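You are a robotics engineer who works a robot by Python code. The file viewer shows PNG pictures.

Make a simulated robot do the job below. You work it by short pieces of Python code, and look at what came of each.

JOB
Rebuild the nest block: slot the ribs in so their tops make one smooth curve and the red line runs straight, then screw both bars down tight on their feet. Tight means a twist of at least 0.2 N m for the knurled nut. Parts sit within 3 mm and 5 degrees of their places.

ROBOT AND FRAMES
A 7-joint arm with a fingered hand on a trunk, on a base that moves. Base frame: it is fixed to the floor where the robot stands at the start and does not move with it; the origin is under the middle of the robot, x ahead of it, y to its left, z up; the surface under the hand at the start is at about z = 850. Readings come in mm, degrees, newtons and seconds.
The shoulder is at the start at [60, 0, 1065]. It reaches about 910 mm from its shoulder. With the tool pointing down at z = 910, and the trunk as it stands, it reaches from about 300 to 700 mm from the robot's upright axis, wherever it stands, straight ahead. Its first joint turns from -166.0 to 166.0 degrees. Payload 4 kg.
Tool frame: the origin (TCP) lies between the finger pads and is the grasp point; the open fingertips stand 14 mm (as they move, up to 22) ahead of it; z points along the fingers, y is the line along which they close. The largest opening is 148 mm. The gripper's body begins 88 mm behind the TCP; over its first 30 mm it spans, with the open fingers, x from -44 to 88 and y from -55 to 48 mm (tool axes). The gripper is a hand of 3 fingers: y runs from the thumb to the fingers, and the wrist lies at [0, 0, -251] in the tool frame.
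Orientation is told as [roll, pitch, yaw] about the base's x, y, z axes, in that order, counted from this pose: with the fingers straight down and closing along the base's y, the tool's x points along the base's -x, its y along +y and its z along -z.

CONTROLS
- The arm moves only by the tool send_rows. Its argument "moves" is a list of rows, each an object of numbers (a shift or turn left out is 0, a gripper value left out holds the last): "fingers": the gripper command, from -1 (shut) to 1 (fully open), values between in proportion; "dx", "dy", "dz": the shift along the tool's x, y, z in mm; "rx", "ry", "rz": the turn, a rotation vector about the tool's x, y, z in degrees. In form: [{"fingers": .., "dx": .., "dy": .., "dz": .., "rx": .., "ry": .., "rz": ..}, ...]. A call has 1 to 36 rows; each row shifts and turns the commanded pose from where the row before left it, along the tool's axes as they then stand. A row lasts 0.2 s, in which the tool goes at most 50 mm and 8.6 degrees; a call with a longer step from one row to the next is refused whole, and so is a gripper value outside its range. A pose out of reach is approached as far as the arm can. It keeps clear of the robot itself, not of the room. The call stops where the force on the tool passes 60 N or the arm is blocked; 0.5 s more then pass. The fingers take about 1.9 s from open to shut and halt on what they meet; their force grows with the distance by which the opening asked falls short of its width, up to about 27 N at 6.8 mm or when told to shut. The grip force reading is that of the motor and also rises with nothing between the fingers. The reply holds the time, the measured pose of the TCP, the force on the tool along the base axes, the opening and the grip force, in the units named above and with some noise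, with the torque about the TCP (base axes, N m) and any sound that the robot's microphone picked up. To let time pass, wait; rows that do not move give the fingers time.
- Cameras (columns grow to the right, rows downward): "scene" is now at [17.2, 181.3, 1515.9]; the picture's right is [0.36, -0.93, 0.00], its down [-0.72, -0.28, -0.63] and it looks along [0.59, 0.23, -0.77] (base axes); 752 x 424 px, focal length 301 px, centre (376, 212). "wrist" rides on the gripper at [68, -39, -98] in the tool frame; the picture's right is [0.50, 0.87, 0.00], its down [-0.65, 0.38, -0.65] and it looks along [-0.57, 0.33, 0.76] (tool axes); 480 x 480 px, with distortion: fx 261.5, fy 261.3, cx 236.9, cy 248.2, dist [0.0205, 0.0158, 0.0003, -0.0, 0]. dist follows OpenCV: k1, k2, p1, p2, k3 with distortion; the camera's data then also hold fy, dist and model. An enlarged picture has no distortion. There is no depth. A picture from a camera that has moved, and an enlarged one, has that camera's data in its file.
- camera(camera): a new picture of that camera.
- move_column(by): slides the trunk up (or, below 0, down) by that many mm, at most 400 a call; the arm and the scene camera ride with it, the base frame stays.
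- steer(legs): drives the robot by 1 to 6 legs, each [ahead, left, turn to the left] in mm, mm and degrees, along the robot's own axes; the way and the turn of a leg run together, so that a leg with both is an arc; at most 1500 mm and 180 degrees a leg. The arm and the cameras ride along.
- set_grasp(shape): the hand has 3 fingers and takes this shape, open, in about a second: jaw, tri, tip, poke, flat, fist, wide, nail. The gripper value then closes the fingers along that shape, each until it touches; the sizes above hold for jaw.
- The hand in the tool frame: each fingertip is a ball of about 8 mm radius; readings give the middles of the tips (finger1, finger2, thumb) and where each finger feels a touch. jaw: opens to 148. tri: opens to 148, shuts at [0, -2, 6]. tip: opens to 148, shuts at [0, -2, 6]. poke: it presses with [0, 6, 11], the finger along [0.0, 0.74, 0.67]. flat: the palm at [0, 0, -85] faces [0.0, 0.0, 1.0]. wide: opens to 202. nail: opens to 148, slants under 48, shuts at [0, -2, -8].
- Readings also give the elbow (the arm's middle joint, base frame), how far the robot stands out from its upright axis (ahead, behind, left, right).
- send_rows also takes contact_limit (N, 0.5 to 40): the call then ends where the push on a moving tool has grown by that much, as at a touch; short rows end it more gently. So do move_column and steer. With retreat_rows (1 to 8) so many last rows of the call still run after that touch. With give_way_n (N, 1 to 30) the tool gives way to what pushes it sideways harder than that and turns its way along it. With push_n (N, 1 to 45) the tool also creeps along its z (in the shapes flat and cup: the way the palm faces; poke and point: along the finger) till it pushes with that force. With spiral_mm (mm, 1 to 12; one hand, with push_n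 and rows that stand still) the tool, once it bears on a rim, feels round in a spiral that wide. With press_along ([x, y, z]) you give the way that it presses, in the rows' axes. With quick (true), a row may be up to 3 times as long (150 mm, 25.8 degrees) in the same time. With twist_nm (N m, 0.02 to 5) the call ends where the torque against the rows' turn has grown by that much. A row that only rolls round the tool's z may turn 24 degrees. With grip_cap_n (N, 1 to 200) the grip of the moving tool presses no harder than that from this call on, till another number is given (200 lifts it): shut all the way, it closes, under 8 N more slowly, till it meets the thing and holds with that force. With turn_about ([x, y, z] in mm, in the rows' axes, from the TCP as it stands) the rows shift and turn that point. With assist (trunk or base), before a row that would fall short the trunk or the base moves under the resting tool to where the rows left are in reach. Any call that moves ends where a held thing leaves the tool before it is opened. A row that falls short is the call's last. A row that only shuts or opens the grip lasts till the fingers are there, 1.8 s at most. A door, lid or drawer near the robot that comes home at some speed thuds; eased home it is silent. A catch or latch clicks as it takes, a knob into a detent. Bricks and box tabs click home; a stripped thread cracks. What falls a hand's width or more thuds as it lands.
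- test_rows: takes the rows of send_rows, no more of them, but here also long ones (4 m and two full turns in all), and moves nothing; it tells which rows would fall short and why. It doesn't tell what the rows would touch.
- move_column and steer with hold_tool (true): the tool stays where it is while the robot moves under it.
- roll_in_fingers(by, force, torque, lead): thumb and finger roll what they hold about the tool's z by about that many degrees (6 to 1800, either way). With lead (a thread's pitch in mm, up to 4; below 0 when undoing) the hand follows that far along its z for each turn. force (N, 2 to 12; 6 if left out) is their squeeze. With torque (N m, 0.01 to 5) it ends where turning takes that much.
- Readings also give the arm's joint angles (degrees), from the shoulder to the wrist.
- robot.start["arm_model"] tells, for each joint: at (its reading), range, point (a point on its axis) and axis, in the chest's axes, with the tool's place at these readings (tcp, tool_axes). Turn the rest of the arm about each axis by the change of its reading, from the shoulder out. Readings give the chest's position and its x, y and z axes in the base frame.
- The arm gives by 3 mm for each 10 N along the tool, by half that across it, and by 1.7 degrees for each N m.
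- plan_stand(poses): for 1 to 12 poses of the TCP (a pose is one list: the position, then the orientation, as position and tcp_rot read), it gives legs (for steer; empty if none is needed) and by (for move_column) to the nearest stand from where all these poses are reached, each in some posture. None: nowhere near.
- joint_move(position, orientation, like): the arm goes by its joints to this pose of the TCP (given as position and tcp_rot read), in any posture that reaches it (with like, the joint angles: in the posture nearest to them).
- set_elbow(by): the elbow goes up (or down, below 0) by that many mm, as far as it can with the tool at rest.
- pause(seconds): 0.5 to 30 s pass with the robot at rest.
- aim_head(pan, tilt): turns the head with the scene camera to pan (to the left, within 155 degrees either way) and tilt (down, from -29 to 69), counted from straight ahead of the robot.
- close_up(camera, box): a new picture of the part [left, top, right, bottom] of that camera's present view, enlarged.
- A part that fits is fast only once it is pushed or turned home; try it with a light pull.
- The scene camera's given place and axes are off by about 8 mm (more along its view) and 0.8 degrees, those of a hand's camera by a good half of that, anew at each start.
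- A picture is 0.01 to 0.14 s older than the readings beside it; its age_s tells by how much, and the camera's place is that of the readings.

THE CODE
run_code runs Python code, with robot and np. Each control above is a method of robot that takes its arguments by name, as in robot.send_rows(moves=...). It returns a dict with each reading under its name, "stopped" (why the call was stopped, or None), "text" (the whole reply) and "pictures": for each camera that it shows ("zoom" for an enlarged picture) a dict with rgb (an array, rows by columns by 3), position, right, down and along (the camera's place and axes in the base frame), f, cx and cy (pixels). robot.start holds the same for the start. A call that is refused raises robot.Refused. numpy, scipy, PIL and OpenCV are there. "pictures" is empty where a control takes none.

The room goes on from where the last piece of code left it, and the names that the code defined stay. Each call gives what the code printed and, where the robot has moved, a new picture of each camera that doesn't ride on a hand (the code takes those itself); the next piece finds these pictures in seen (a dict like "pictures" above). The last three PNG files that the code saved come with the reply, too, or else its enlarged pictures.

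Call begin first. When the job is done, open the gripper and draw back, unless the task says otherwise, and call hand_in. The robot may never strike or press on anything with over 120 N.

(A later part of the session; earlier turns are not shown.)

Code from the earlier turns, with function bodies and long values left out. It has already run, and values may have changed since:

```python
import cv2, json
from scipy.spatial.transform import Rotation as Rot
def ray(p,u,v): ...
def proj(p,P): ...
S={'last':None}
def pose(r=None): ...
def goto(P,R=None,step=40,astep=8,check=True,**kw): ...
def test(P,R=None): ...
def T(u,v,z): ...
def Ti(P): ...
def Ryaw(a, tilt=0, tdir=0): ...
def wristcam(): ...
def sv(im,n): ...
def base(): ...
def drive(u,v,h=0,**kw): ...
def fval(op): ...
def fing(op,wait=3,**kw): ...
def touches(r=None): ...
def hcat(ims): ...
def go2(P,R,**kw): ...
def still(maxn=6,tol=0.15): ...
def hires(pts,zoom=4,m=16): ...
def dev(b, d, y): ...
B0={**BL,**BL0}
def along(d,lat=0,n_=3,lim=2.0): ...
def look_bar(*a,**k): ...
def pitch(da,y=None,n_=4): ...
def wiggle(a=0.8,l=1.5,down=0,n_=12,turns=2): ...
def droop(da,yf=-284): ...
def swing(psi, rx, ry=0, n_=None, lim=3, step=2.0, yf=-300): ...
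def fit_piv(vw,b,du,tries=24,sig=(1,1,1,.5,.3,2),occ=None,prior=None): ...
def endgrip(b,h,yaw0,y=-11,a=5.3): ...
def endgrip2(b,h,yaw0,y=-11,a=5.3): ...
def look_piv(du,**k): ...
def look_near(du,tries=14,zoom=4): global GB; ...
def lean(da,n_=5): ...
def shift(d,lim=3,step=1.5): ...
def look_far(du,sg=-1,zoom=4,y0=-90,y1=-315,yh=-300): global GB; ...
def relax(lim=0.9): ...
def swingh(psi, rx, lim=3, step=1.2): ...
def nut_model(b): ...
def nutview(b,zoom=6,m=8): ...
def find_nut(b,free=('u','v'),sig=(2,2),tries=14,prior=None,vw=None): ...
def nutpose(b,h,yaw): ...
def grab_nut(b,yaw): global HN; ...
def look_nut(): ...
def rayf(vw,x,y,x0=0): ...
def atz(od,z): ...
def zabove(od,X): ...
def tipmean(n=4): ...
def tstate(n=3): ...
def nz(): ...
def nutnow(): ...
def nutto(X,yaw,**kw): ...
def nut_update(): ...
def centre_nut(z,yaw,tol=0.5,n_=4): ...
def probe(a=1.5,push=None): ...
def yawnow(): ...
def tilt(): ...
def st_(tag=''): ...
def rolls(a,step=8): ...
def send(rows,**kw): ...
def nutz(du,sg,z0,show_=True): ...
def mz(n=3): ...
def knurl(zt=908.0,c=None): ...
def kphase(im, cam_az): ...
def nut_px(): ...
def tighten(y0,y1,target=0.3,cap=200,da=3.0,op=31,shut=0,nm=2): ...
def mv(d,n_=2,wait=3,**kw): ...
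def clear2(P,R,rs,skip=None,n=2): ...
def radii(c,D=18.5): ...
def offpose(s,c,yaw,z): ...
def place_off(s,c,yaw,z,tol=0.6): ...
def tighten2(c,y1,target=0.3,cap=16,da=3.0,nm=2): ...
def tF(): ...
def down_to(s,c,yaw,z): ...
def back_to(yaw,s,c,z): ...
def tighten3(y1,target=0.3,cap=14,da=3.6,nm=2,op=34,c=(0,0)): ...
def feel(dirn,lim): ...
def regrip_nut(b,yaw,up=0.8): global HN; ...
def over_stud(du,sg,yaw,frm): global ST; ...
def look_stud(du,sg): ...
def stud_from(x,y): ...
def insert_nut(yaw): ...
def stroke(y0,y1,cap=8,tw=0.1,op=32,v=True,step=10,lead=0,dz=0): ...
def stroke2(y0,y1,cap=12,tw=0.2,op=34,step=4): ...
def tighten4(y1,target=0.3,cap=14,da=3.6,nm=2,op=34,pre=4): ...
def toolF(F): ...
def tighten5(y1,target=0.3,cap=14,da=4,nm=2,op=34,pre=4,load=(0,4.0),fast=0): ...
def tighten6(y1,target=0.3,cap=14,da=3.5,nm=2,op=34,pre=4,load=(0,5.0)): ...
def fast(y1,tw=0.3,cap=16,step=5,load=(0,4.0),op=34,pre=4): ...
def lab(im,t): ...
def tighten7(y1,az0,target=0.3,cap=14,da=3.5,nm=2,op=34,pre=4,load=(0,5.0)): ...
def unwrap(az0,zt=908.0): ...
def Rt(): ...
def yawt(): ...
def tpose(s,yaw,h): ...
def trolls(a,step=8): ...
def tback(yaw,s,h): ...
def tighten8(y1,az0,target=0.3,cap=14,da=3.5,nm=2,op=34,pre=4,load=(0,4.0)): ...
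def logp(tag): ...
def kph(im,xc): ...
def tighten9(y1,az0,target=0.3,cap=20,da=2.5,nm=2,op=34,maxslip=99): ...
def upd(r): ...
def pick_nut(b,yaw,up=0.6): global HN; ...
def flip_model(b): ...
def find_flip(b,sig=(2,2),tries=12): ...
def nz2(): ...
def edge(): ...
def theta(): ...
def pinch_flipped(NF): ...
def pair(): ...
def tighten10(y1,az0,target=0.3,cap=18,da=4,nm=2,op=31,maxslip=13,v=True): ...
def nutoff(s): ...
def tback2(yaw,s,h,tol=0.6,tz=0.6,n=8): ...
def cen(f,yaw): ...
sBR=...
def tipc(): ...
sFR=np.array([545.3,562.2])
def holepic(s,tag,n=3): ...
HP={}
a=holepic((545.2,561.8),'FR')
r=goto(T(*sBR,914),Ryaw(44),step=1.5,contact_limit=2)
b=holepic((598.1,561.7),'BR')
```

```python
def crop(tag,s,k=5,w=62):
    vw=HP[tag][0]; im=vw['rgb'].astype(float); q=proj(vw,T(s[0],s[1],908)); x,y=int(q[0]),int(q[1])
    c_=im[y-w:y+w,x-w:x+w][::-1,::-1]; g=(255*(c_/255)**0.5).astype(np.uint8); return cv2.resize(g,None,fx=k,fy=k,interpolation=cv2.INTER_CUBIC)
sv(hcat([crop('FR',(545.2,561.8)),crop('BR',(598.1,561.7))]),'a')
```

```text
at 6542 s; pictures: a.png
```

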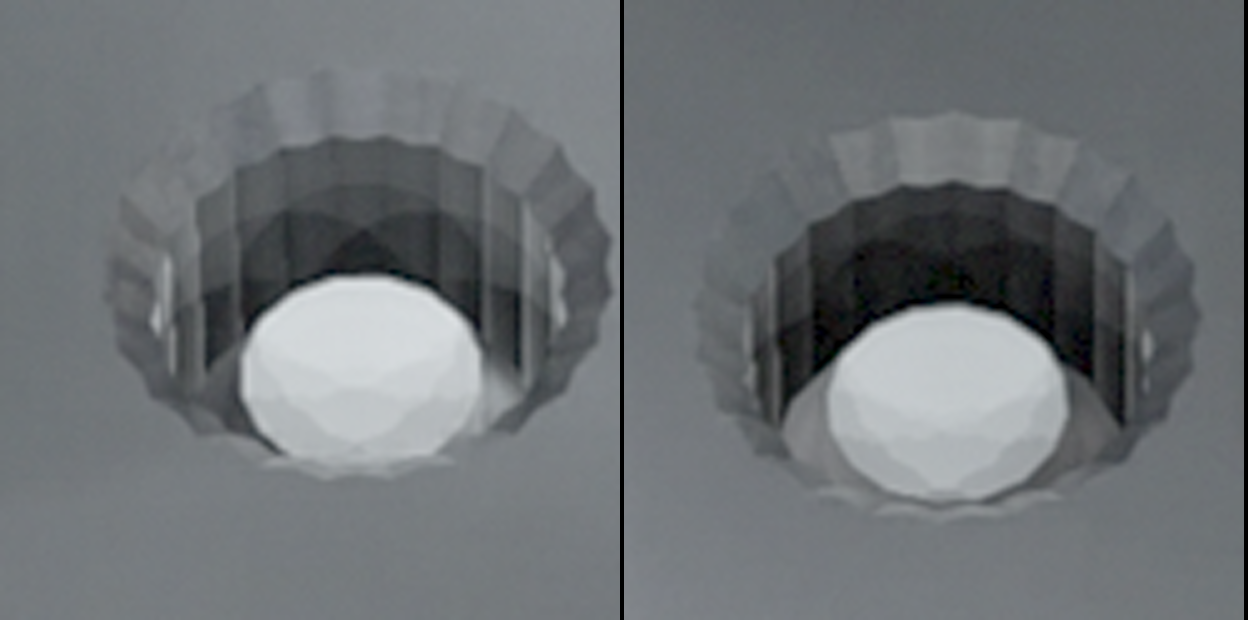

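```python
def turn11(y1,az0,target=0.3,cap=20,da=2.3,nm=2,op=29,maxslip=14,maxnut=99,keep=False,shut=True):
    sg=1 if y1<yawnow() else -1; strips=[]; K=[]; y0=yawnow()
    def shot(t):
        im=unwrap(az0); k=kph(im,480+8*(210+yawnow()-az0)); K.append(k if not K else K[-1]+(k-K[-1]+7.5)%15-7.5); strips.append(lab(im,t)); return K[0]-K[-1]
    def tz(): return [None if t is None else round(t[2]) for t in touches()]
    shot('start')
    if shut: send([{'fingers':-1}]+[{}]*3,grip_cap_n=6); send([{}]*5,grip_cap_n=cap)
    M,F=mz(2); r=S['last']; t0=np.array(r['fingertips']); print('shut: M %.3f'%M,toolF(F).round(1),'gf',r['gripper_force'],'z %.1f'%r['position'][2],tz(),r['fingertips'],'nut %.1f'%shot('%.2f'%M)); Ms=[]; ok=True
    while sg*(yawnow()-y1)>da-1.5:
        r=send(rolls(sg*da,da/2+.01)+[{}]); d=np.abs(np.array(r['fingertips'])-t0).max()
        if d>4.5: print('SLIP',r['fingertips']); ok=False; break
        M,F=mz(nm); q=S['last']; Ms.append((nm*M+r['torque'][2])/(nm+1))
        if np.abs(np.array(q['fingertips'])-t0).max()>4.5 or np.linalg.norm(F)>12: print('SLIP',q['fingertips']); ok=False; break
        z_=tz(); nr=shot('%.2f'%Ms[-1]); sl=y0-yawnow()-nr
        print('  yaw %.1f'%yawnow(),'M %.3f'%Ms[-1],'nut %.1f slip %.1f'%(nr,sl),'Ft',toolF(F).round(1),'z %.1f'%q['position'][2],z_)
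        if (len(Ms)>1 and sg*np.mean(Ms[-2:])>target) or sg*Ms[-1]>target+0.04 or sg*sl>maxslip or sg*nr>maxnut: break
    if not (keep and ok): send([{'fingers':fval(op)}]+[{}]*4); print('nut turned %.1f'%shot('free'))
    S['im']=np.vstack(strips); return ok,Ms
r=goto(T(sBR[0],sBR[1],932),Ryaw(40),step=3,astep=1,contact_limit=3)
go2(T(595,522,942),Ryaw(35),vmax=10); go2(T(545,520,942),Ryaw(-40),vmax=10,amax=6); go2(T(*sFR,930),Ryaw(-42),vmax=8); still()
r=goto(T(*sFR,912),Ryaw(-42),step=1.5,contact_limit=2); still(); st_(); print(touches())
if not r['stopped']:
    tback2(-32,sFR,904.8,tol=0.7,tz=0.7); ok,Ms=turn11(-15,175,target=0.23,maxslip=13,maxnut=7); sv(S['im'],'a'); sv(nz(),'b'); st_()
```

```text
yaw -42.1 P [546.3 561.7 911.7] F [ 0.2 -0.3 -0.3] Mz 0.0 op 30.0 gf 0.0 
[None, None, None]
at [ 0.5  1.2 -0.5] yaw -31.9 its 7 [None, None, None]
shut: M -0.050 [ 0.3 -1.4 -0.4] gf 19.8 z 910.7 [906, 906, 906] [[13.8, 8.4, 4.8], [-15.3, 8.5, 4.2], [0.3, -17.9, 4.6]] nut -1.4
  yaw -29.6 M -0.070 nut -1.9 slip -0.5 Ft [ 3.  -1.6  0.1] z 910.8 [905, 906, 906]
  yaw -27.5 M -0.127 nut -2.8 slip -1.7 Ft [ 0.7 -1.1  0.4] z 910.8 [905, 906, 906]
  yaw -25.4 M -0.167 nut -4.4 slip -2.2 Ft [ 0.2 -0.9 -0.1] z 910.9 [906, 906, 906]
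  yaw -23.0 M -0.180 nut -8.1 slip -0.8 Ft [ 0.7 -3.   0.1] z 911.0 [906, 906, 906]
nut turned -7.7
 yaw -22.8 P [544.8 562.9 912.1] F [-0.6 -0.7 -0.4] Mz 0.01 op 29.1 gf 0.0
at 6584 s; pictures: scene, a.png, b.png
```

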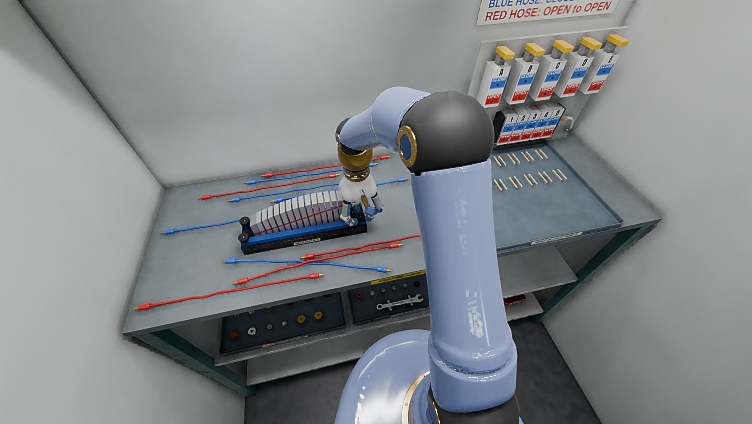

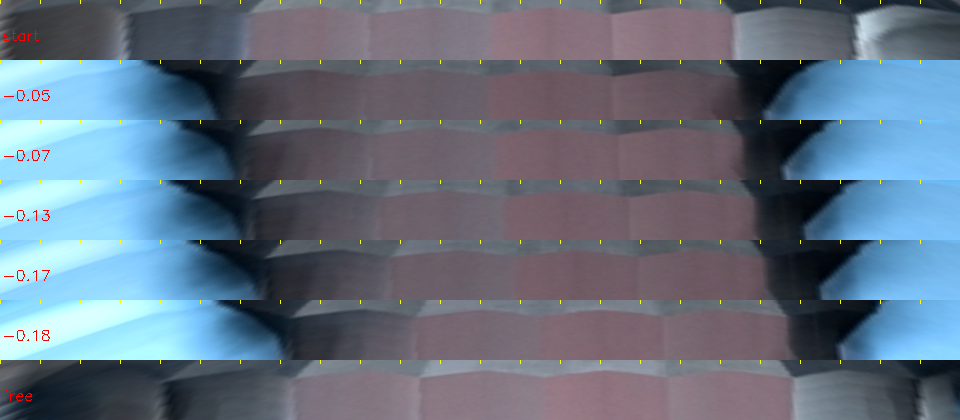

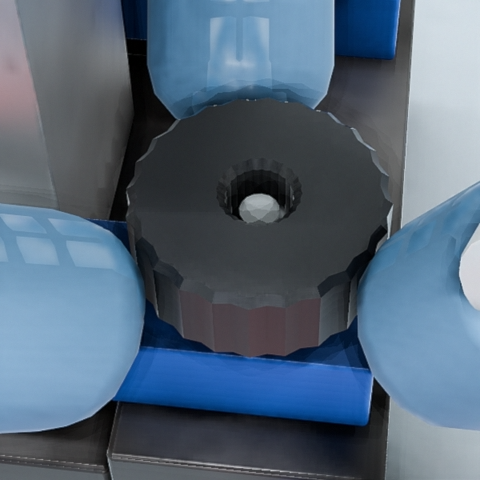

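```python
tback2(-21.5,sFR,904.8,tol=0.7,tz=0.7); ok,Ms=turn11(-50,175,target=0.33,maxslip=14); sv(S['im'],'a'); sv(nz(),'b'); st_()
```

```text
at [-0.3 -0.1  0.1] yaw -21.5 its 2 [None, None, None]
shut: M -0.055 [0.1 0.2 0.1] gf 19.5 z 910.5 [906, 906, 905] [[15.5, 9.1, 4.8], [-15.7, 9.0, 5.2], [0.2, -17.3, 4.7]] nut 0.3
  yaw -23.5 M -0.040 nut -0.3 slip 2.3 Ft [-0.1 -0.4  0.1] z 910.4 [906, 906, 906]
  yaw -25.9 M 0.017 nut -0.8 slip 5.2 Ft [ 0.3 -0.9  0. ] z 910.4 [906, 906, 905]
  yaw -28.2 M 0.103 nut 0.8 slip 5.9 Ft [ 0.2 -0.9  0.1] z 910.4 [905, 905, 905]
  yaw -30.3 M 0.190 nut 4.2 slip 4.6 Ft [ 0.4 -0.7 -0.3] z 910.4 [905, 905, 906]
  yaw -32.5 M 0.210 nut 2.4 slip 8.6 Ft [ 0.6 -0.8  0.1] z 910.4 [906, 905, 905]
  yaw -34.7 M 0.200 nut 6.9 slip 6.3 Ft [ 0.5 -0.7 -0. ] z 910.5 [906, 904, 906]
  yaw -37.1 M 0.233 nut 8.4 slip 7.2 Ft [-0.3 -1.2  0.3] z 910.5 [906, 905, 906]
  yaw -39.2 M 0.233 nut 0.9 slip 16.8 Ft [ 0.  -1.3 -0.4] z 910.6 [906, 906, 905]
nut turned 4.7
 yaw -39.6 P [544.9 561.8 911.4] F [-0.2 -0.2 -0.4] Mz 0.0 op 28.8 gf 0.0
at 6609 s; pictures: scene, a.png, b.png
```

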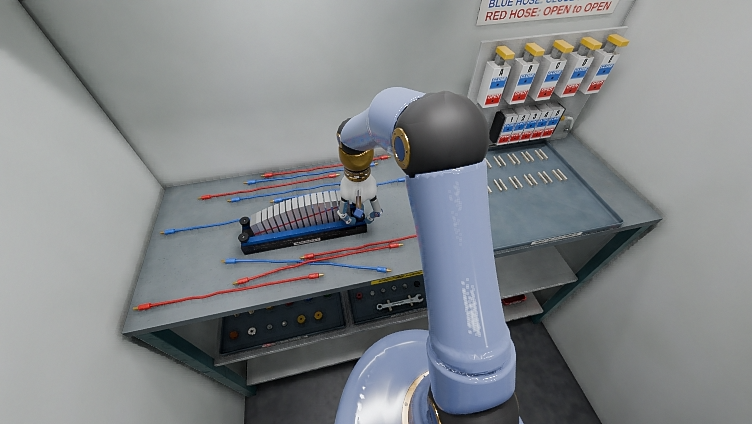

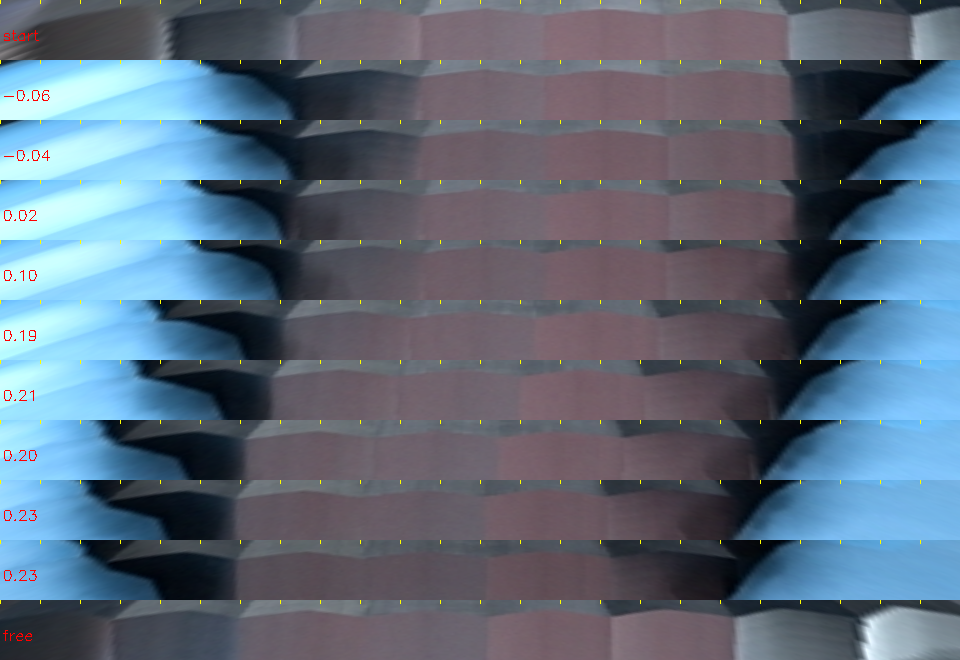

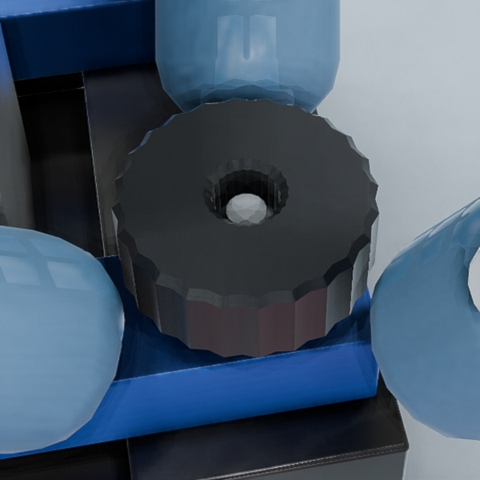

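```python
tback2(-28.5,sFR,904.8,tol=0.7,tz=0.7); ok,Ms=turn11(-47,175,target=0.35,maxslip=99,da=2.0); sv(S['im'],'a'); sv(nz(),'b'); st_()
```

```text
at [0.3 0.4 0.6] yaw -28.7 its 0 [None, None, None]
shut: M -0.055 [ 0.7 -0.3 -0.2] gf 20.1 z 910.1 [905, 906, 905] [[14.5, 9.2, 5.6], [-14.8, 8.3, 5.6], [0.1, -17.1, 4.6]] nut 0.6
  yaw -30.6 M 0.007 nut -0.7 slip 2.5 Ft [ 0.5 -0.7 -0.3] z 910.1 [905, 906, 905]
  yaw -32.5 M 0.037 nut -0.4 slip 4.2 Ft [-2.4  0.2  0.1] z 910.1 [905, 906, 905]
  yaw -34.6 M 0.080 nut 0.0 slip 5.8 Ft [-0.6 -0.4 -0.3] z 910.1 [905, 905, 905]
  yaw -36.5 M 0.133 nut 0.1 slip 7.7 Ft [-0.6 -0.6  0.1] z 910.0 [905, 905, 905]
  yaw -38.2 M 0.237 nut 2.3 slip 7.1 Ft [ 0.1 -1.1 -0.1] z 910.1 [905, 906, 904]
  yaw -40.1 M 0.277 nut -0.2 slip 11.5 Ft [ 0.3 -1.  -0.2] z 910.1 [905, 905, 905]
  yaw -42.0 M 0.343 nut -0.3 slip 13.5 Ft [-0.1 -0.4 -0. ] z 910.3 [905, 906, 905]
  yaw -44.1 M 0.383 nut 0.5 slip 14.9 Ft [-2.   0.9  0.1] z 910.3 [905, 905, 906]
nut turned -0.2
 yaw -44.8 P [545.6 562.4 911.4] F [ 0.4 -0.  -0.5] Mz -0.01 op 28.8 gf 0.1
at 6629 s; pictures: scene, a.png, b.png
```

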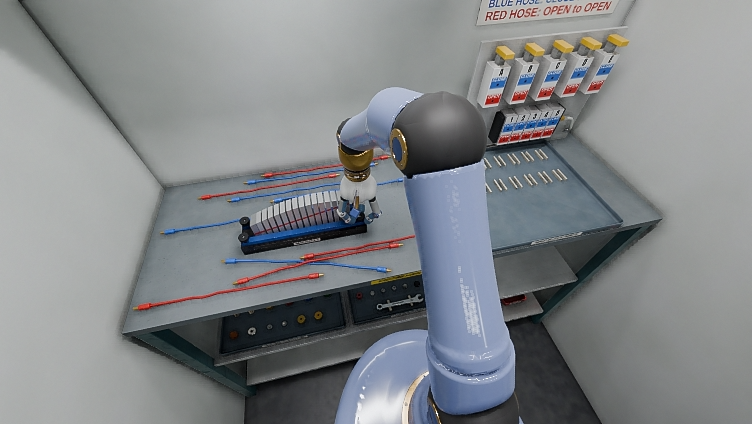

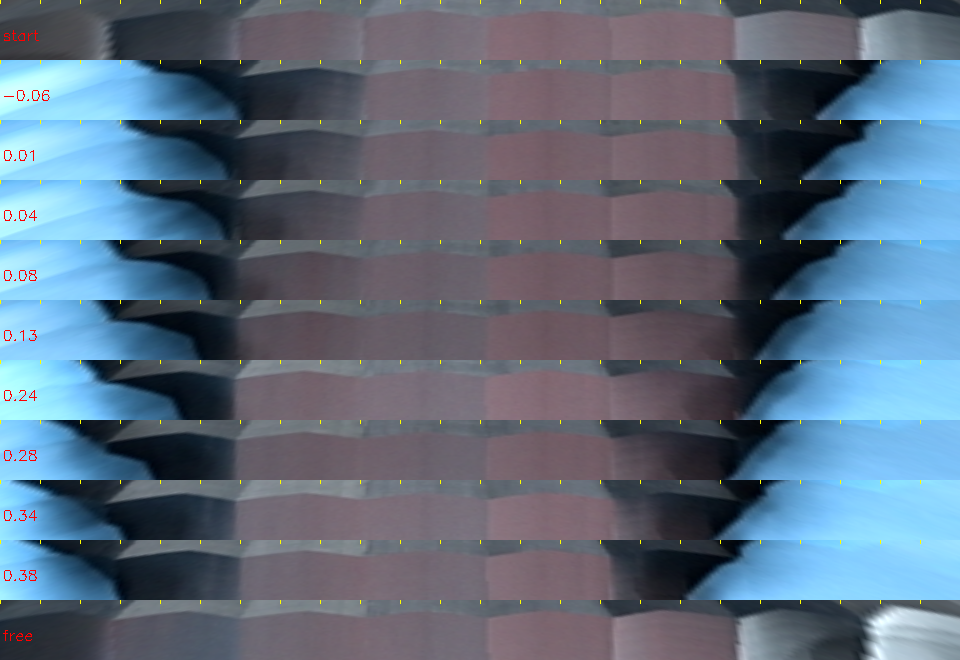

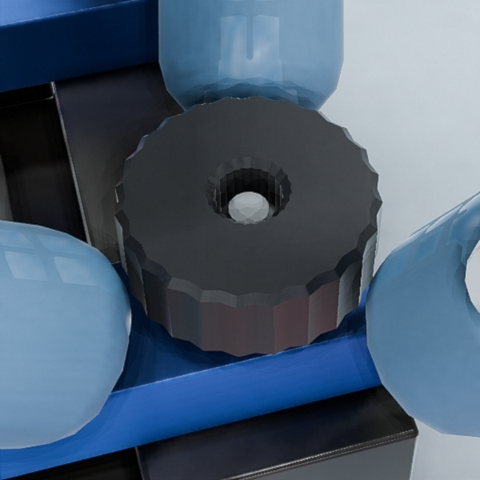

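```python
r=goto(T(sFR[0],sFR[1],932),Ryaw(-40),step=3,astep=1,contact_limit=3)
go2(T(545,515,945),Ryaw(-35),vmax=10)
print(B0)
```

```text
{'u': 570.7, 'v': 712.6, 'psi': 0.75, 'hd': 18, 'ei': np.float64(110.174543141845), 'eo': np.float64(125.7085522091813), 'zf': np.float64(866.9325537475688), 'zLi': np.float64(937.8692598941097), 'zLo': np.float64(931.9461954619406), 'zRi': np.float64(968.0706859006743), 'zRo': np.float64(965.0607609039546), 'hw': np.float64(41.70178349986799), 'bi': np.float64(135.02969006872158), 'bo': np.float64(164.41004572072734), 'zb': np.float64(879.3346286830445), 'ri': np.float64(29.610997080667875), 'zr': np.float64(875.6717039730594), 'z0': np.float64(848.551903256855), 'p': 16.0, 'dw': 1.5, 'zd': np.float64(875.8793381252926), 'dz': 0.0, 'rx': 0, 'ry': 0}
at 6634 s; pictures: scene
```

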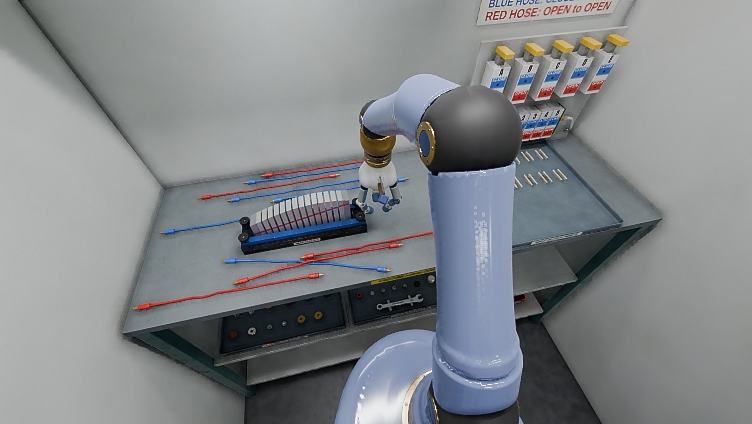

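```python
def Rtilt(yaw,a):
    az=np.radians(210+yaw); d=-np.array([np.cos(az),np.sin(az),0]); ax=np.cross([0,0,-1.],d)
    return Rot.from_rotvec(T(*ax)*np.radians(a)).as_matrix()@Ryaw(yaw)
for a in (35,45,55):
    R=Rtilt(60,a); P=T(572,505,935); print(a,Ti(R[:,2]).round(2),Ti(P+R@np.array([68,-39,-98])).round(0),clear2(P,R,(22,22,22),n=3)); print(test(P,R)[:300])
```

```text
35 [ 0.    0.57 -0.82] [572. 385. 970.] [(36.0, 'nut-27,-1', 12), (36.9, 'nut27,-1', 12), (46.4, 'endR', 11)]
every row is in reach
fingertips at the last pose, as now bent (base frame): [[407.0, 623.0, 924.0], [419.0, 654.0, 943.0], [444.0, 633.0, 924.0]]
45 [ 0.    0.71 -0.71] [572. 380. 949.] [(40.1, 'nut-27,-1', 12), (41.0, 'nut27,-1', 12), (49.1, 'endR', 12)]
every row is in reach
fingertips at the last pose, as now bent (base frame): [[407.0, 625.0, 923.0], [419.0, 653.0, 946.0], [444.0, 635.0, 923.0]]
55 [ 0.    0.82 -0.57] [572. 380. 927.] [(38.0, 'nut-27,-1', 2), (38.7, 'nut27,-1', 22), (46.8, 'table', 50)]
every row is in reach
fingertips at the last pose, as now bent (base frame): [[406.0, 627.0, 923.0], [420.0, 651.0, 950.0], [443.0, 637.0, 923.0]]
at 6634 s; pictures: scene
```

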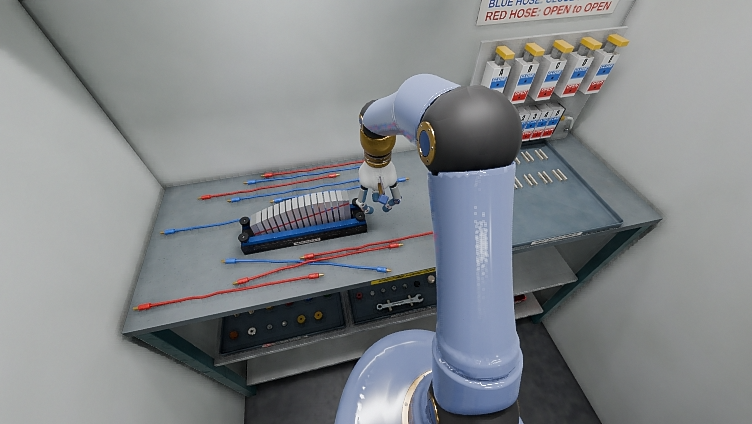

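```python
go2(T(572,495,960),Ryaw(60),vmax=15,amax=6); go2(T(572,510,942),Rtilt(60,55),vmax=10,amax=4); still()
w=wristcam(); sv(w['rgb'][::-1,::-1],'b')
vw=hires([T(u_,562,z_) for u_ in (528,616) for z_ in (872,912)],zoom=6,m=4); g=(255*(vw['rgb'][::-1,::-1]/255.)**0.65).astype(np.uint8); print(g.shape); sv(g,'a'); print(S['last']['elbow'])
```

```text
(479, 870, 3)
[194.9, 315.9, 1201.8]
at 6646 s; pictures: scene, b.png, a.png
```

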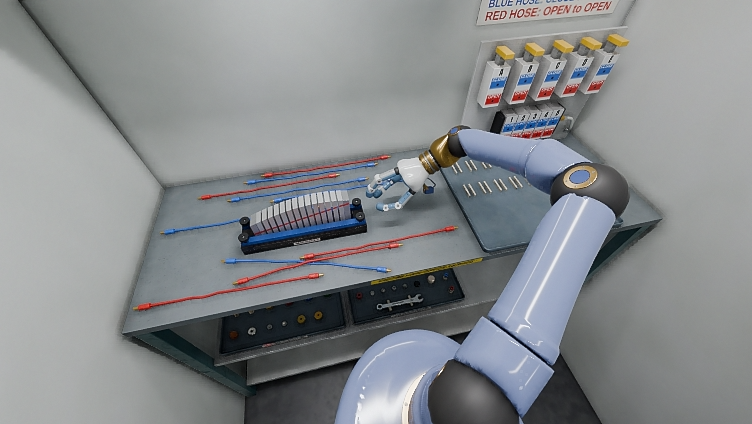

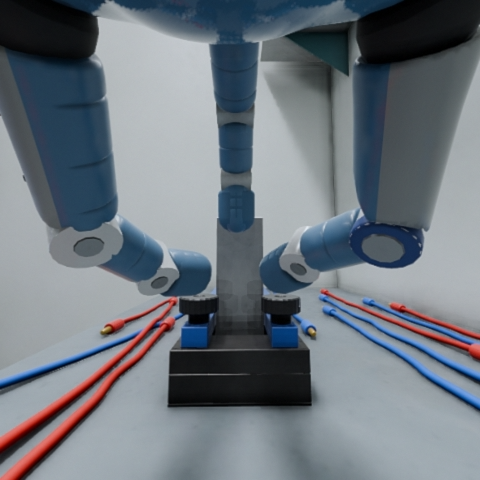

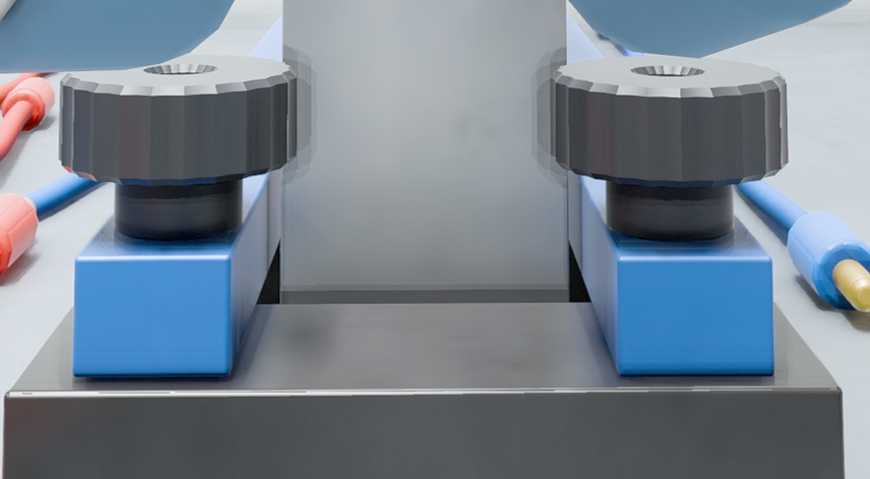

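```python
im=vw['rgb'][::-1,::-1]
a=cv2.resize(im[220:410,55:265],None,fx=3,fy=3,interpolation=cv2.INTER_CUBIC); b=cv2.resize(im[220:410,590:800],None,fx=3,fy=3,interpolation=cv2.INTER_CUBIC)
sv((255*(hcat([a,b])/255.)**0.6).astype(np.uint8),'a')
for x in (100,150,200,640,695,750):
    col=im[360:400,x-6:x+6].astype(float).mean(1); print(x,'B',col[:,2].round().astype(int).tolist())
```

```text
100 B [180, 178, 178, 176, 174, 172, 169, 169, 167, 162, 158, 150, 134, 103, 62, 41, 36, 26, 16, 16, 16, 19, 29, 37, 41, 45, 50, 54, 56, 58, 93, 167, 196, 202, 229, 197, 129, 69, 44, 39]
150 B [179, 178, 177, 176, 174, 171, 167, 167, 164, 160, 155, 142, 122, 87, 52, 38, 33, 19, 13, 13, 14, 18, 26, 33, 39, 44, 48, 52, 52, 58, 116, 186, 164, 173, 231, 181, 105, 56, 39, 38]
200 B [178, 176, 176, 174, 172, 169, 169, 166, 161, 155, 146, 130, 102, 62, 36, 31, 25, 14, 14, 15, 17, 21, 29, 37, 41, 46, 51, 53, 53, 68, 125, 168, 181, 224, 215, 157, 87, 44, 36, 40]
640 B [161, 157, 152, 148, 143, 139, 134, 132, 122, 110, 98, 85, 75, 60, 36, 20, 20, 27, 29, 30, 32, 37, 42, 46, 52, 52, 71, 112, 95, 72, 124, 119, 59, 41, 44, 43, 42, 43, 42, 42]
695 B [160, 154, 149, 145, 140, 136, 132, 128, 117, 105, 93, 81, 71, 53, 30, 19, 22, 30, 31, 32, 35, 38, 42, 46, 49, 59, 92, 111, 84, 101, 123, 74, 46, 46, 44, 42, 41, 41, 41, 41]
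750 B [163, 157, 152, 148, 144, 140, 135, 129, 118, 107, 94, 83, 73, 52, 29, 19, 24, 33, 36, 38, 37, 42, 48, 54, 53, 68, 116, 120, 86, 108, 94, 57, 50, 47, 44, 42, 42, 42, 42, 42]
at 6646 s; pictures: a.png
```

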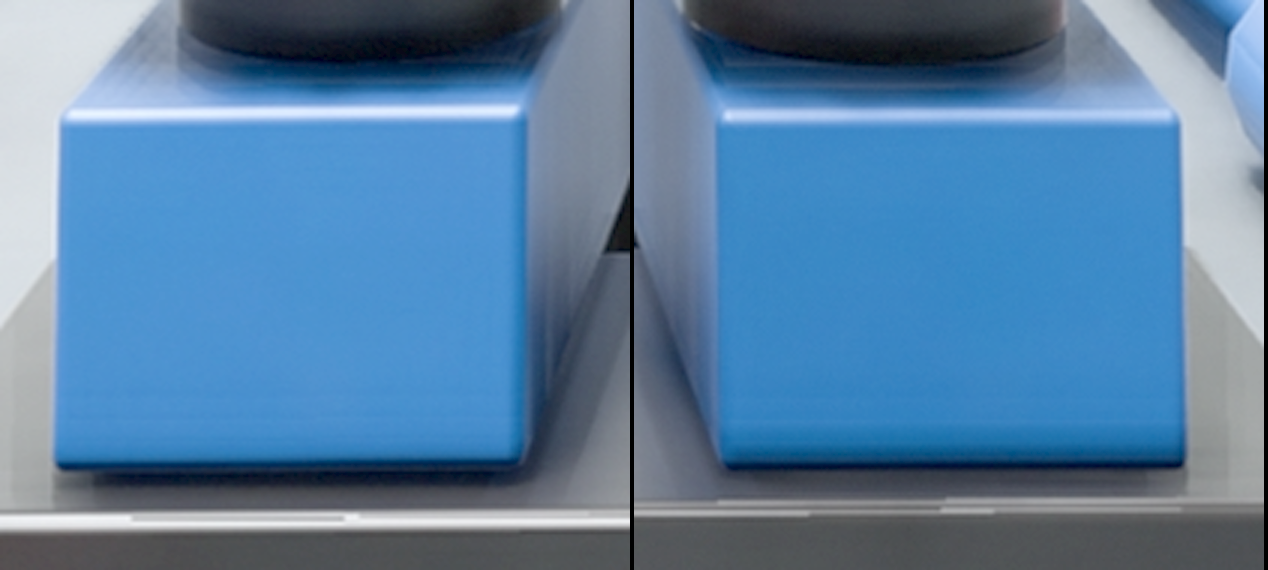

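```python
go2(T(572,495,965),Ryaw(60),vmax=10,amax=4); go2(T(530,500,1045),Ryaw(0),vmax=20,amax=6)
drive(10,640); print(base()); st_()
go2(T(560,915,1040),Ryaw(-90),vmax=25,amax=6); print(S['last']['joint angles'],Ti(S['last']['elbow']))
for a in (25,35):
    R=Rtilt(-120,a); P=T(568,915,915); print(a,Ti(P+R@np.array([68,-39,-98])).round(0),Ti(P+R@np.array([0,0,-251])).round(0),clear2(P,R,(22,22,22),n=3)); print(test(P,R)[:100])
sv(wristcam()['rgb'][::-1,::-1],'b')
```

```text
(array([ 11.42, 636.71]), -1.9000000000000004)
 yaw 0.3 P [ 529.7  642.5 1044.8] F [0.6 0.4 0.6] Mz 0.01 op 28.8 gf 0.1 
[-21.5, 39.4, 18.9, 61.4, -12.1, 81.3, 36.3] [ 294.48  727.   1306.2 ]
25 [ 568. 1027.  971.] [ 568. 1021. 1142.] [(17.4, 'nut-27,1', 12), (17.9, 'nut27,1', 12), (27.0, 'bar-27', 12)]
every row is in reach
fingertips at the last pose, as now bent (base frame): [[332.0, 1043.0, 905.0]
35 [ 568. 1035.  950.] [ 568. 1059. 1121.] [(20.1, 'nut-27,1', 12), (20.6, 'nut27,1', 12), (30.9, 'bar-27', 12)]
every row is in reach
fingertips at the last pose, as now bent (base frame): [[332.0, 1042.0, 904.0]
at 6662 s; pictures: scene, b.png
```

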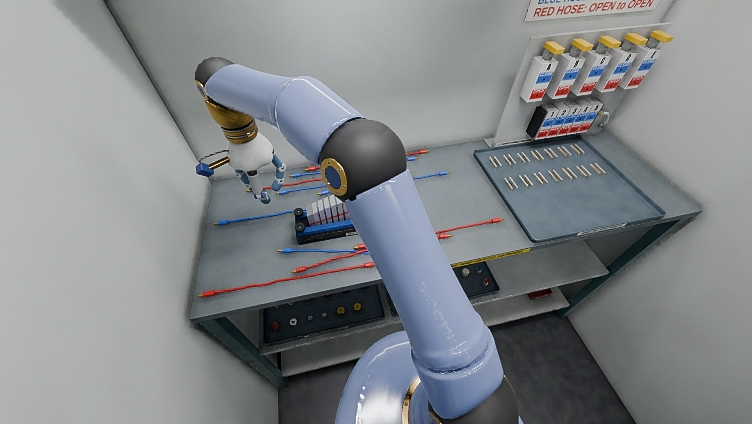

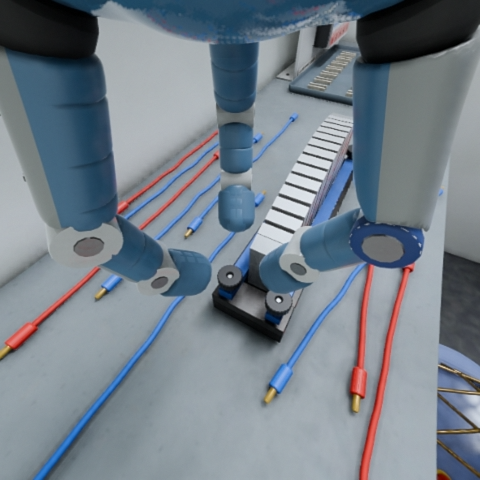

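```python
p=seen['scene']
for x,y in ((190,318),(212,178)):
    o,d=ray(p,x,y); print(atz((Ti(o),Ti(d)),849))
print(S['last']['stands out'])
```

```text
[ 370.93 1130.54  849.  ]
[ 836.19 1143.17  849.  ]
[592.0, 307.0, 387.0, 309.0]
at 6662 s; pictures: none, as the robot has not moved
```

```python
go2(T(568,955,960),Ryaw(-120),vmax=15,amax=5); go2(T(568,955,893),Rtilt(-120,15),vmax=8,amax=3); still()
w=wristcam(); sv(w['rgb'][::-1,::-1],'b')
vwL=hires([T(u_,865,z_) for u_ in (524,612) for z_ in (868,912)],zoom=6,m=4); g=(255*(vwL['rgb'][::-1,::-1]/255.)**0.65).astype(np.uint8); print(g.shape); sv(cv2.resize(g,None,fx=1.6,fy=1.6,interpolation=cv2.INTER_CUBIC),'a'); st_()
```

```text
(480, 791, 3)
 yaw -121.1 P [570.3 953.7 892.5] F [ 0.2  0.2 -0.1] Mz -0.03 op 28.8 gf 0.1
at 6669 s; pictures: scene, b.png, a.png
```

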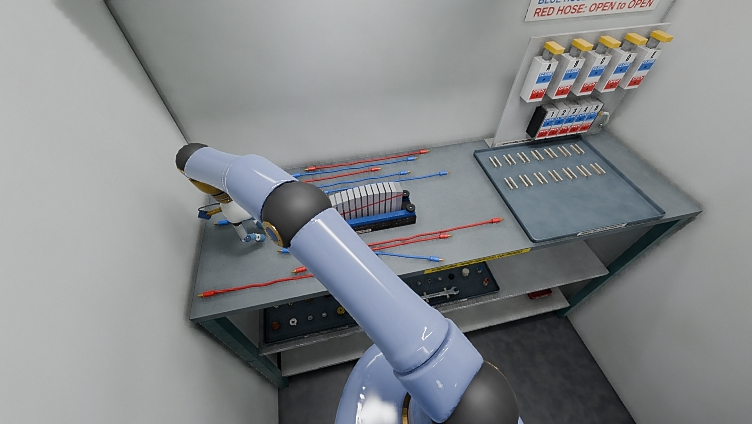

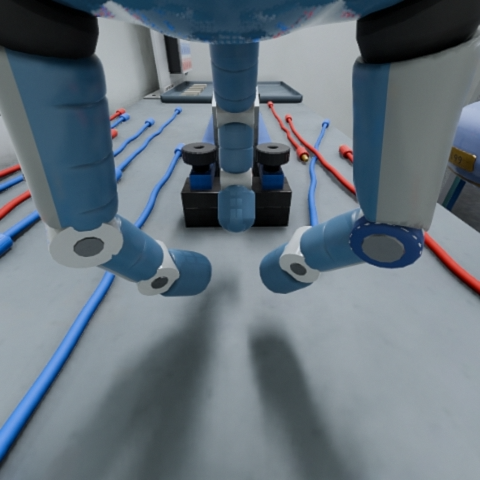

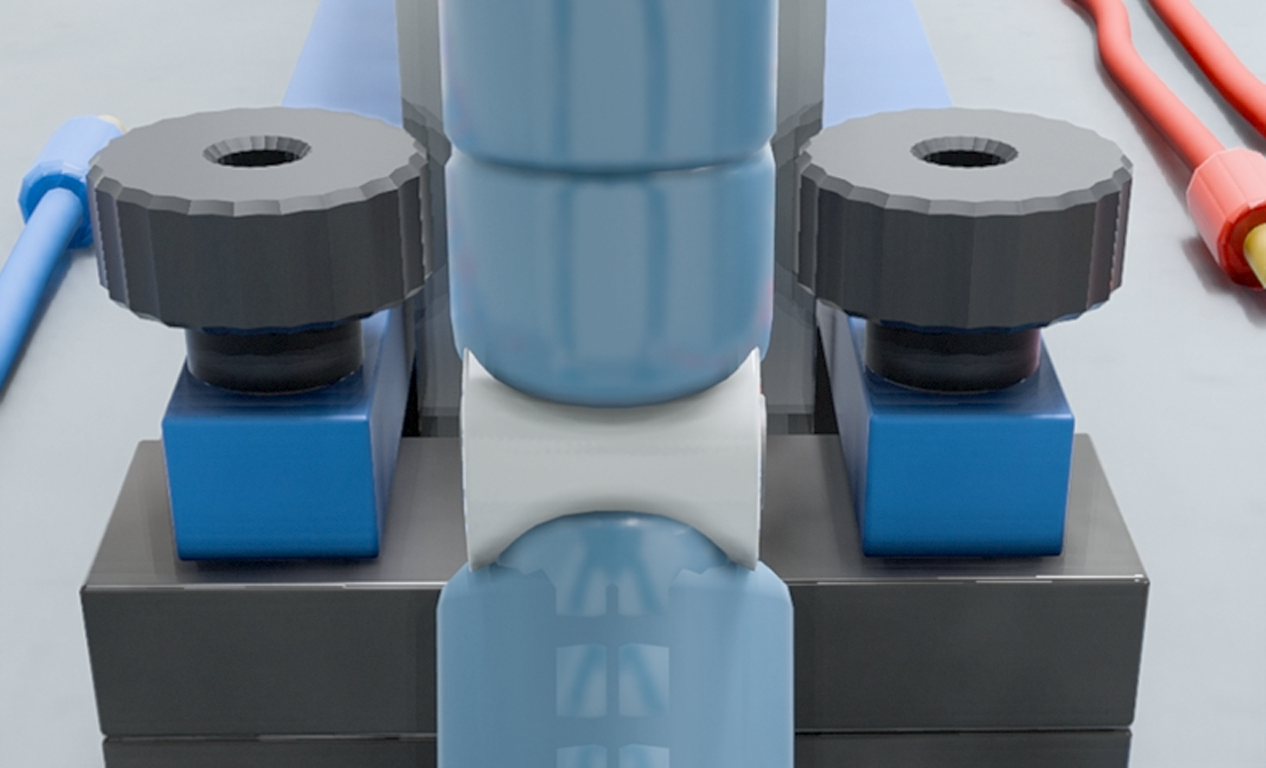

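```python
go2(T(565,945,945),Ryaw(-120),vmax=8,amax=3); go2(T(543,905,942),Ryaw(-24),vmax=10,amax=6); go2(T(542.3,862.0,931),Ryaw(-24),vmax=8)
o,f=nutoff((542,861.5)); print(f['u'],f['v'],f['n']); sFL=cen(f,-24); print(sFL); sv(S['ov'],'a')
r=goto(T(*sFL,924),Ryaw(-38),step=3,astep=2,contact_limit=2); still()
r=goto(T(*sFL,912),Ryaw(-38),step=1.5,contact_limit=2); still(); st_(); print(touches())
def probe_c(s,yaw,op=29):
    tback2(yaw,s,904.7,tol=0.8,tz=0.8,n=4); send([{'fingers':-1}]+[{}]*4,grip_cap_n=6); c_,r_=tipc(); still(); P,R=pose(); X=Ti(P+R@np.array([c_[0]-0.5,c_[1],0])); print('tips c',c_.round(1),r_.round(1),'P',Ti(P).round(1),'nut',X.round(1)); S['im']=nz()
    send([{'fingers':fval(op)}]+[{}]*3); return X[:2]
if not r['stopped']:
    x1=probe_c(sFL,-24); sv(S['im'],'b')
```

```text
542.7142247528202 860.556276449364 56
[543.18 861.11]
 yaw -38.3 P [542.7 862.5 910.7] F [-0.5 -0.4  0.3] Mz -0.02 op 28.8 gf 0.0 
[None, None, None]
at [ 0.7 -0.  -1.2] yaw -24.3 its 3 [None, [585.3, 864.3, 911.0], None]
tips c [-0.1 -0.5] [17.9 18.  18.7] P [544.  861.3 908.9] nut [544.3 860.6 908.9]
at 6699 s; pictures: scene, a.png, b.png
```

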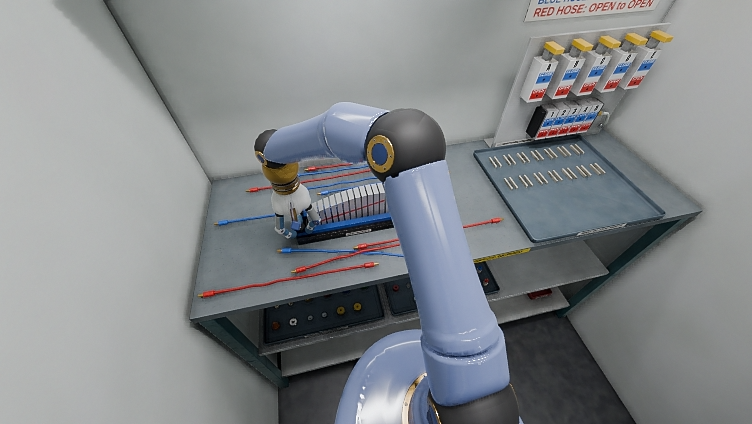

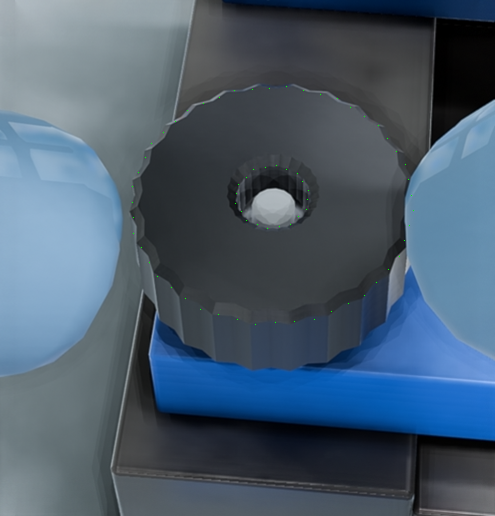

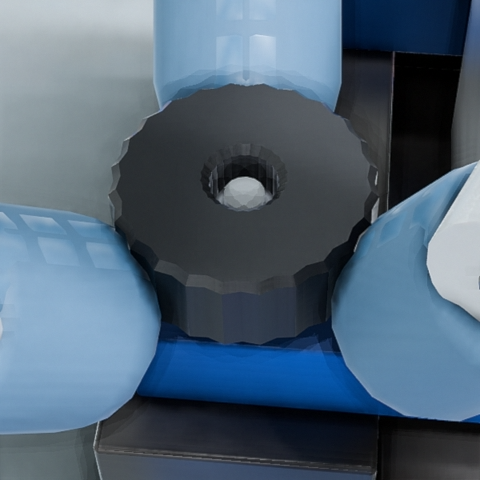

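```python
sFL=np.array([543.6,861.2])
tback2(-24.5,sFL,904.8,tol=0.7,tz=0.7); ok,Ms=turn11(-6,186,target=0.36,maxslip=13,da=2.5); sv(S['im'],'a'); sv(nz(),'b'); st_()
```

```text
at [ 0.4 -0.  -0.6] yaw -24.6 its 6 [None, [585.9, 864.2, 911.0], None]
shut: M 0.045 [0.9 1.3 0.1] gf 19.8 z 909.2 [904, 903, 904] [[15.8, 8.4, 5.5], [-14.0, 7.8, 4.5], [-0.2, -17.7, 5.2]] nut -1.2
  yaw -22.2 M 0.007 nut -1.6 slip -0.9 Ft [ 1.  -0.7  1.3] z 910.0 [904, 903, 905]
  yaw -19.4 M -0.033 nut -1.9 slip -3.3 Ft [0.3 1.6 1.9] z 909.9 [904, 905, 905]
  yaw -17.5 M -0.123 nut -2.1 slip -5.0 Ft [ 1.  -0.5  1.7] z 909.9 [904, 904, 905]
  yaw -14.8 M -0.150 nut -2.8 slip -7.0 Ft [0.5 0.1 1. ] z 910.0 [904, 905, 906]
  yaw -12.2 M -0.227 nut -4.8 slip -7.6 Ft [0.8 0.3 1.1] z 910.2 [904, 906, 905]
  yaw -9.6 M -0.227 nut -6.5 slip -8.5 Ft [-1.3  1.1  1.2] z 910.3 [905, 905, 905]
  yaw -7.2 M -0.230 nut -8.1 slip -9.3 Ft [-1.6  0.3  0.8] z 910.3 [904, 905, 905]
  yaw -4.8 M -0.247 nut -9.8 slip -10.1 Ft [-2.   1.9  1.1] z 910.5 [905, 905, 905]
nut turned -10.2
 yaw -4.4 P [544.2 861.5 910.3] F [ 0.3  0.4 -0.7] Mz 0.02 op 29.5 gf 0.0
at 6728 s; pictures: scene, a.png, b.png
```

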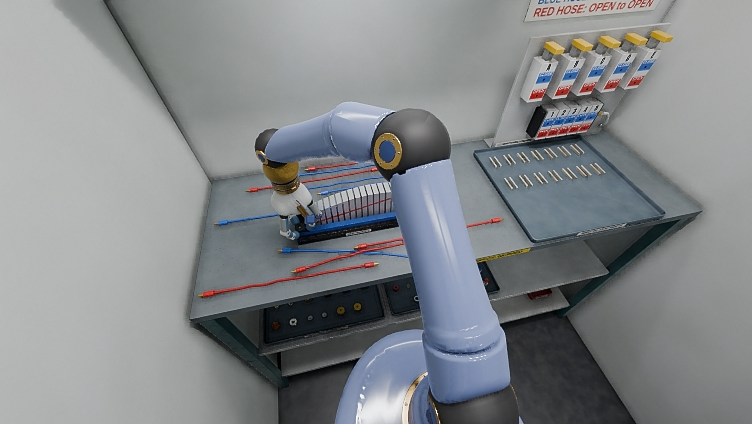

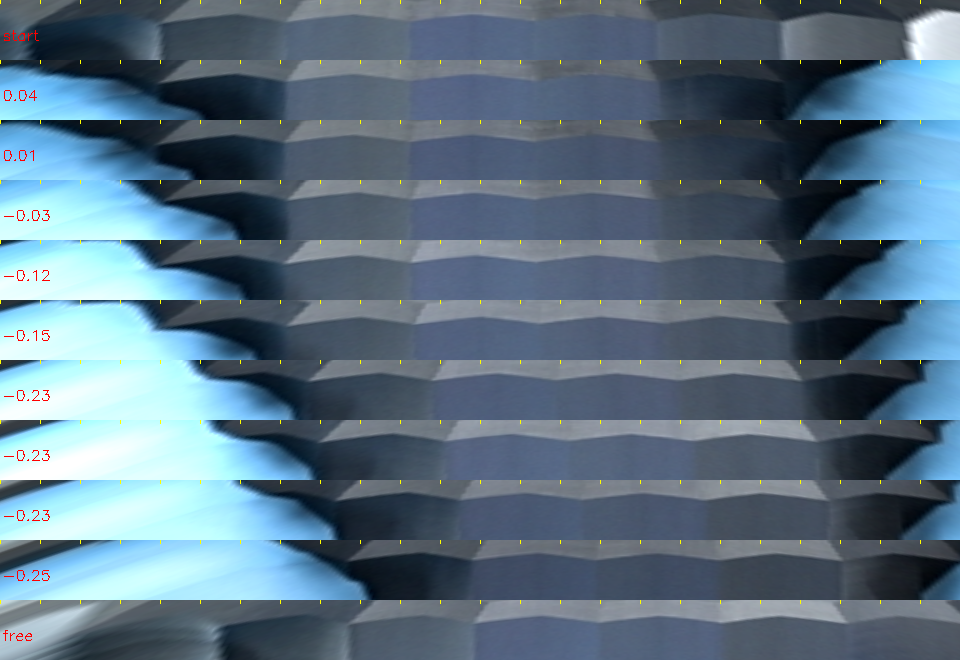

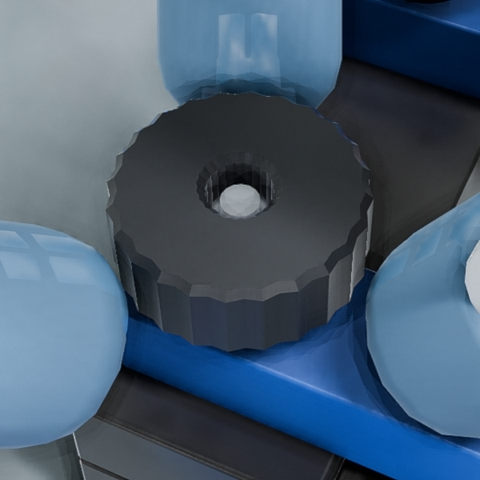

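```python
for k in range(2):
    tback2(-42.5,sFL+[-0.3,0],904.8,tol=0.7,tz=0.7,n=5); ok,Ms=turn11(-6,186,target=0.36,maxslip=14,da=4.0)
    if not ok: break
sv(S['im'],'a'); sv(nz(),'b'); st_()
```

```text
at [0.  0.2 0.5] yaw -42.6 its 2 [None, None, None]
shut: M 0.015 [-0.8  0.1  0. ] gf 13.9 z 912.2 [908, 907, 908] [[16.7, 9.5, 3.8], [-16.1, 8.1, 4.7], [0.1, -16.7, 4.8]] nut 0.1
  yaw -38.4 M -0.037 nut -0.1 slip -4.1 Ft [-0.5 -0.5 -0.1] z 912.2 [907, 907, 907]
  yaw -34.6 M -0.113 nut -0.5 slip -7.5 Ft [ 1.4 -0.7  0.2] z 912.2 [907, 908, 907]
  yaw -30.9 M -0.227 nut -2.0 slip -9.7 Ft [-0.1 -1.1  0. ] z 912.2 [907, 908, 907]
  yaw -27.0 M -0.313 nut -2.7 slip -12.8 Ft [ 0.3 -0.8  0.1] z 912.2 [907, 906, 907]
  yaw -23.2 M -0.320 nut -6.2 slip -13.2 Ft [ 0.3 -0.3 -0.2] z 912.5 [908, 907, 908]
  yaw -19.3 M -0.363 nut -11.2 slip -12.0 Ft [ 0.  -0.6  0. ] z 912.5 [907, 907, 908]
SLIP [[10.0, -11.1, -3.3], [-12.5, 12.4, 4.6], [0.0, -12.9, 3.2]]
nut turned -15.2
 yaw -15.1 P [546.3 852.3 913.4] F [ 0.4 -1.8  1.8] Mz 0.01 op 25.8 gf 0.0
at 6753 s; pictures: scene, a.png, b.png
```

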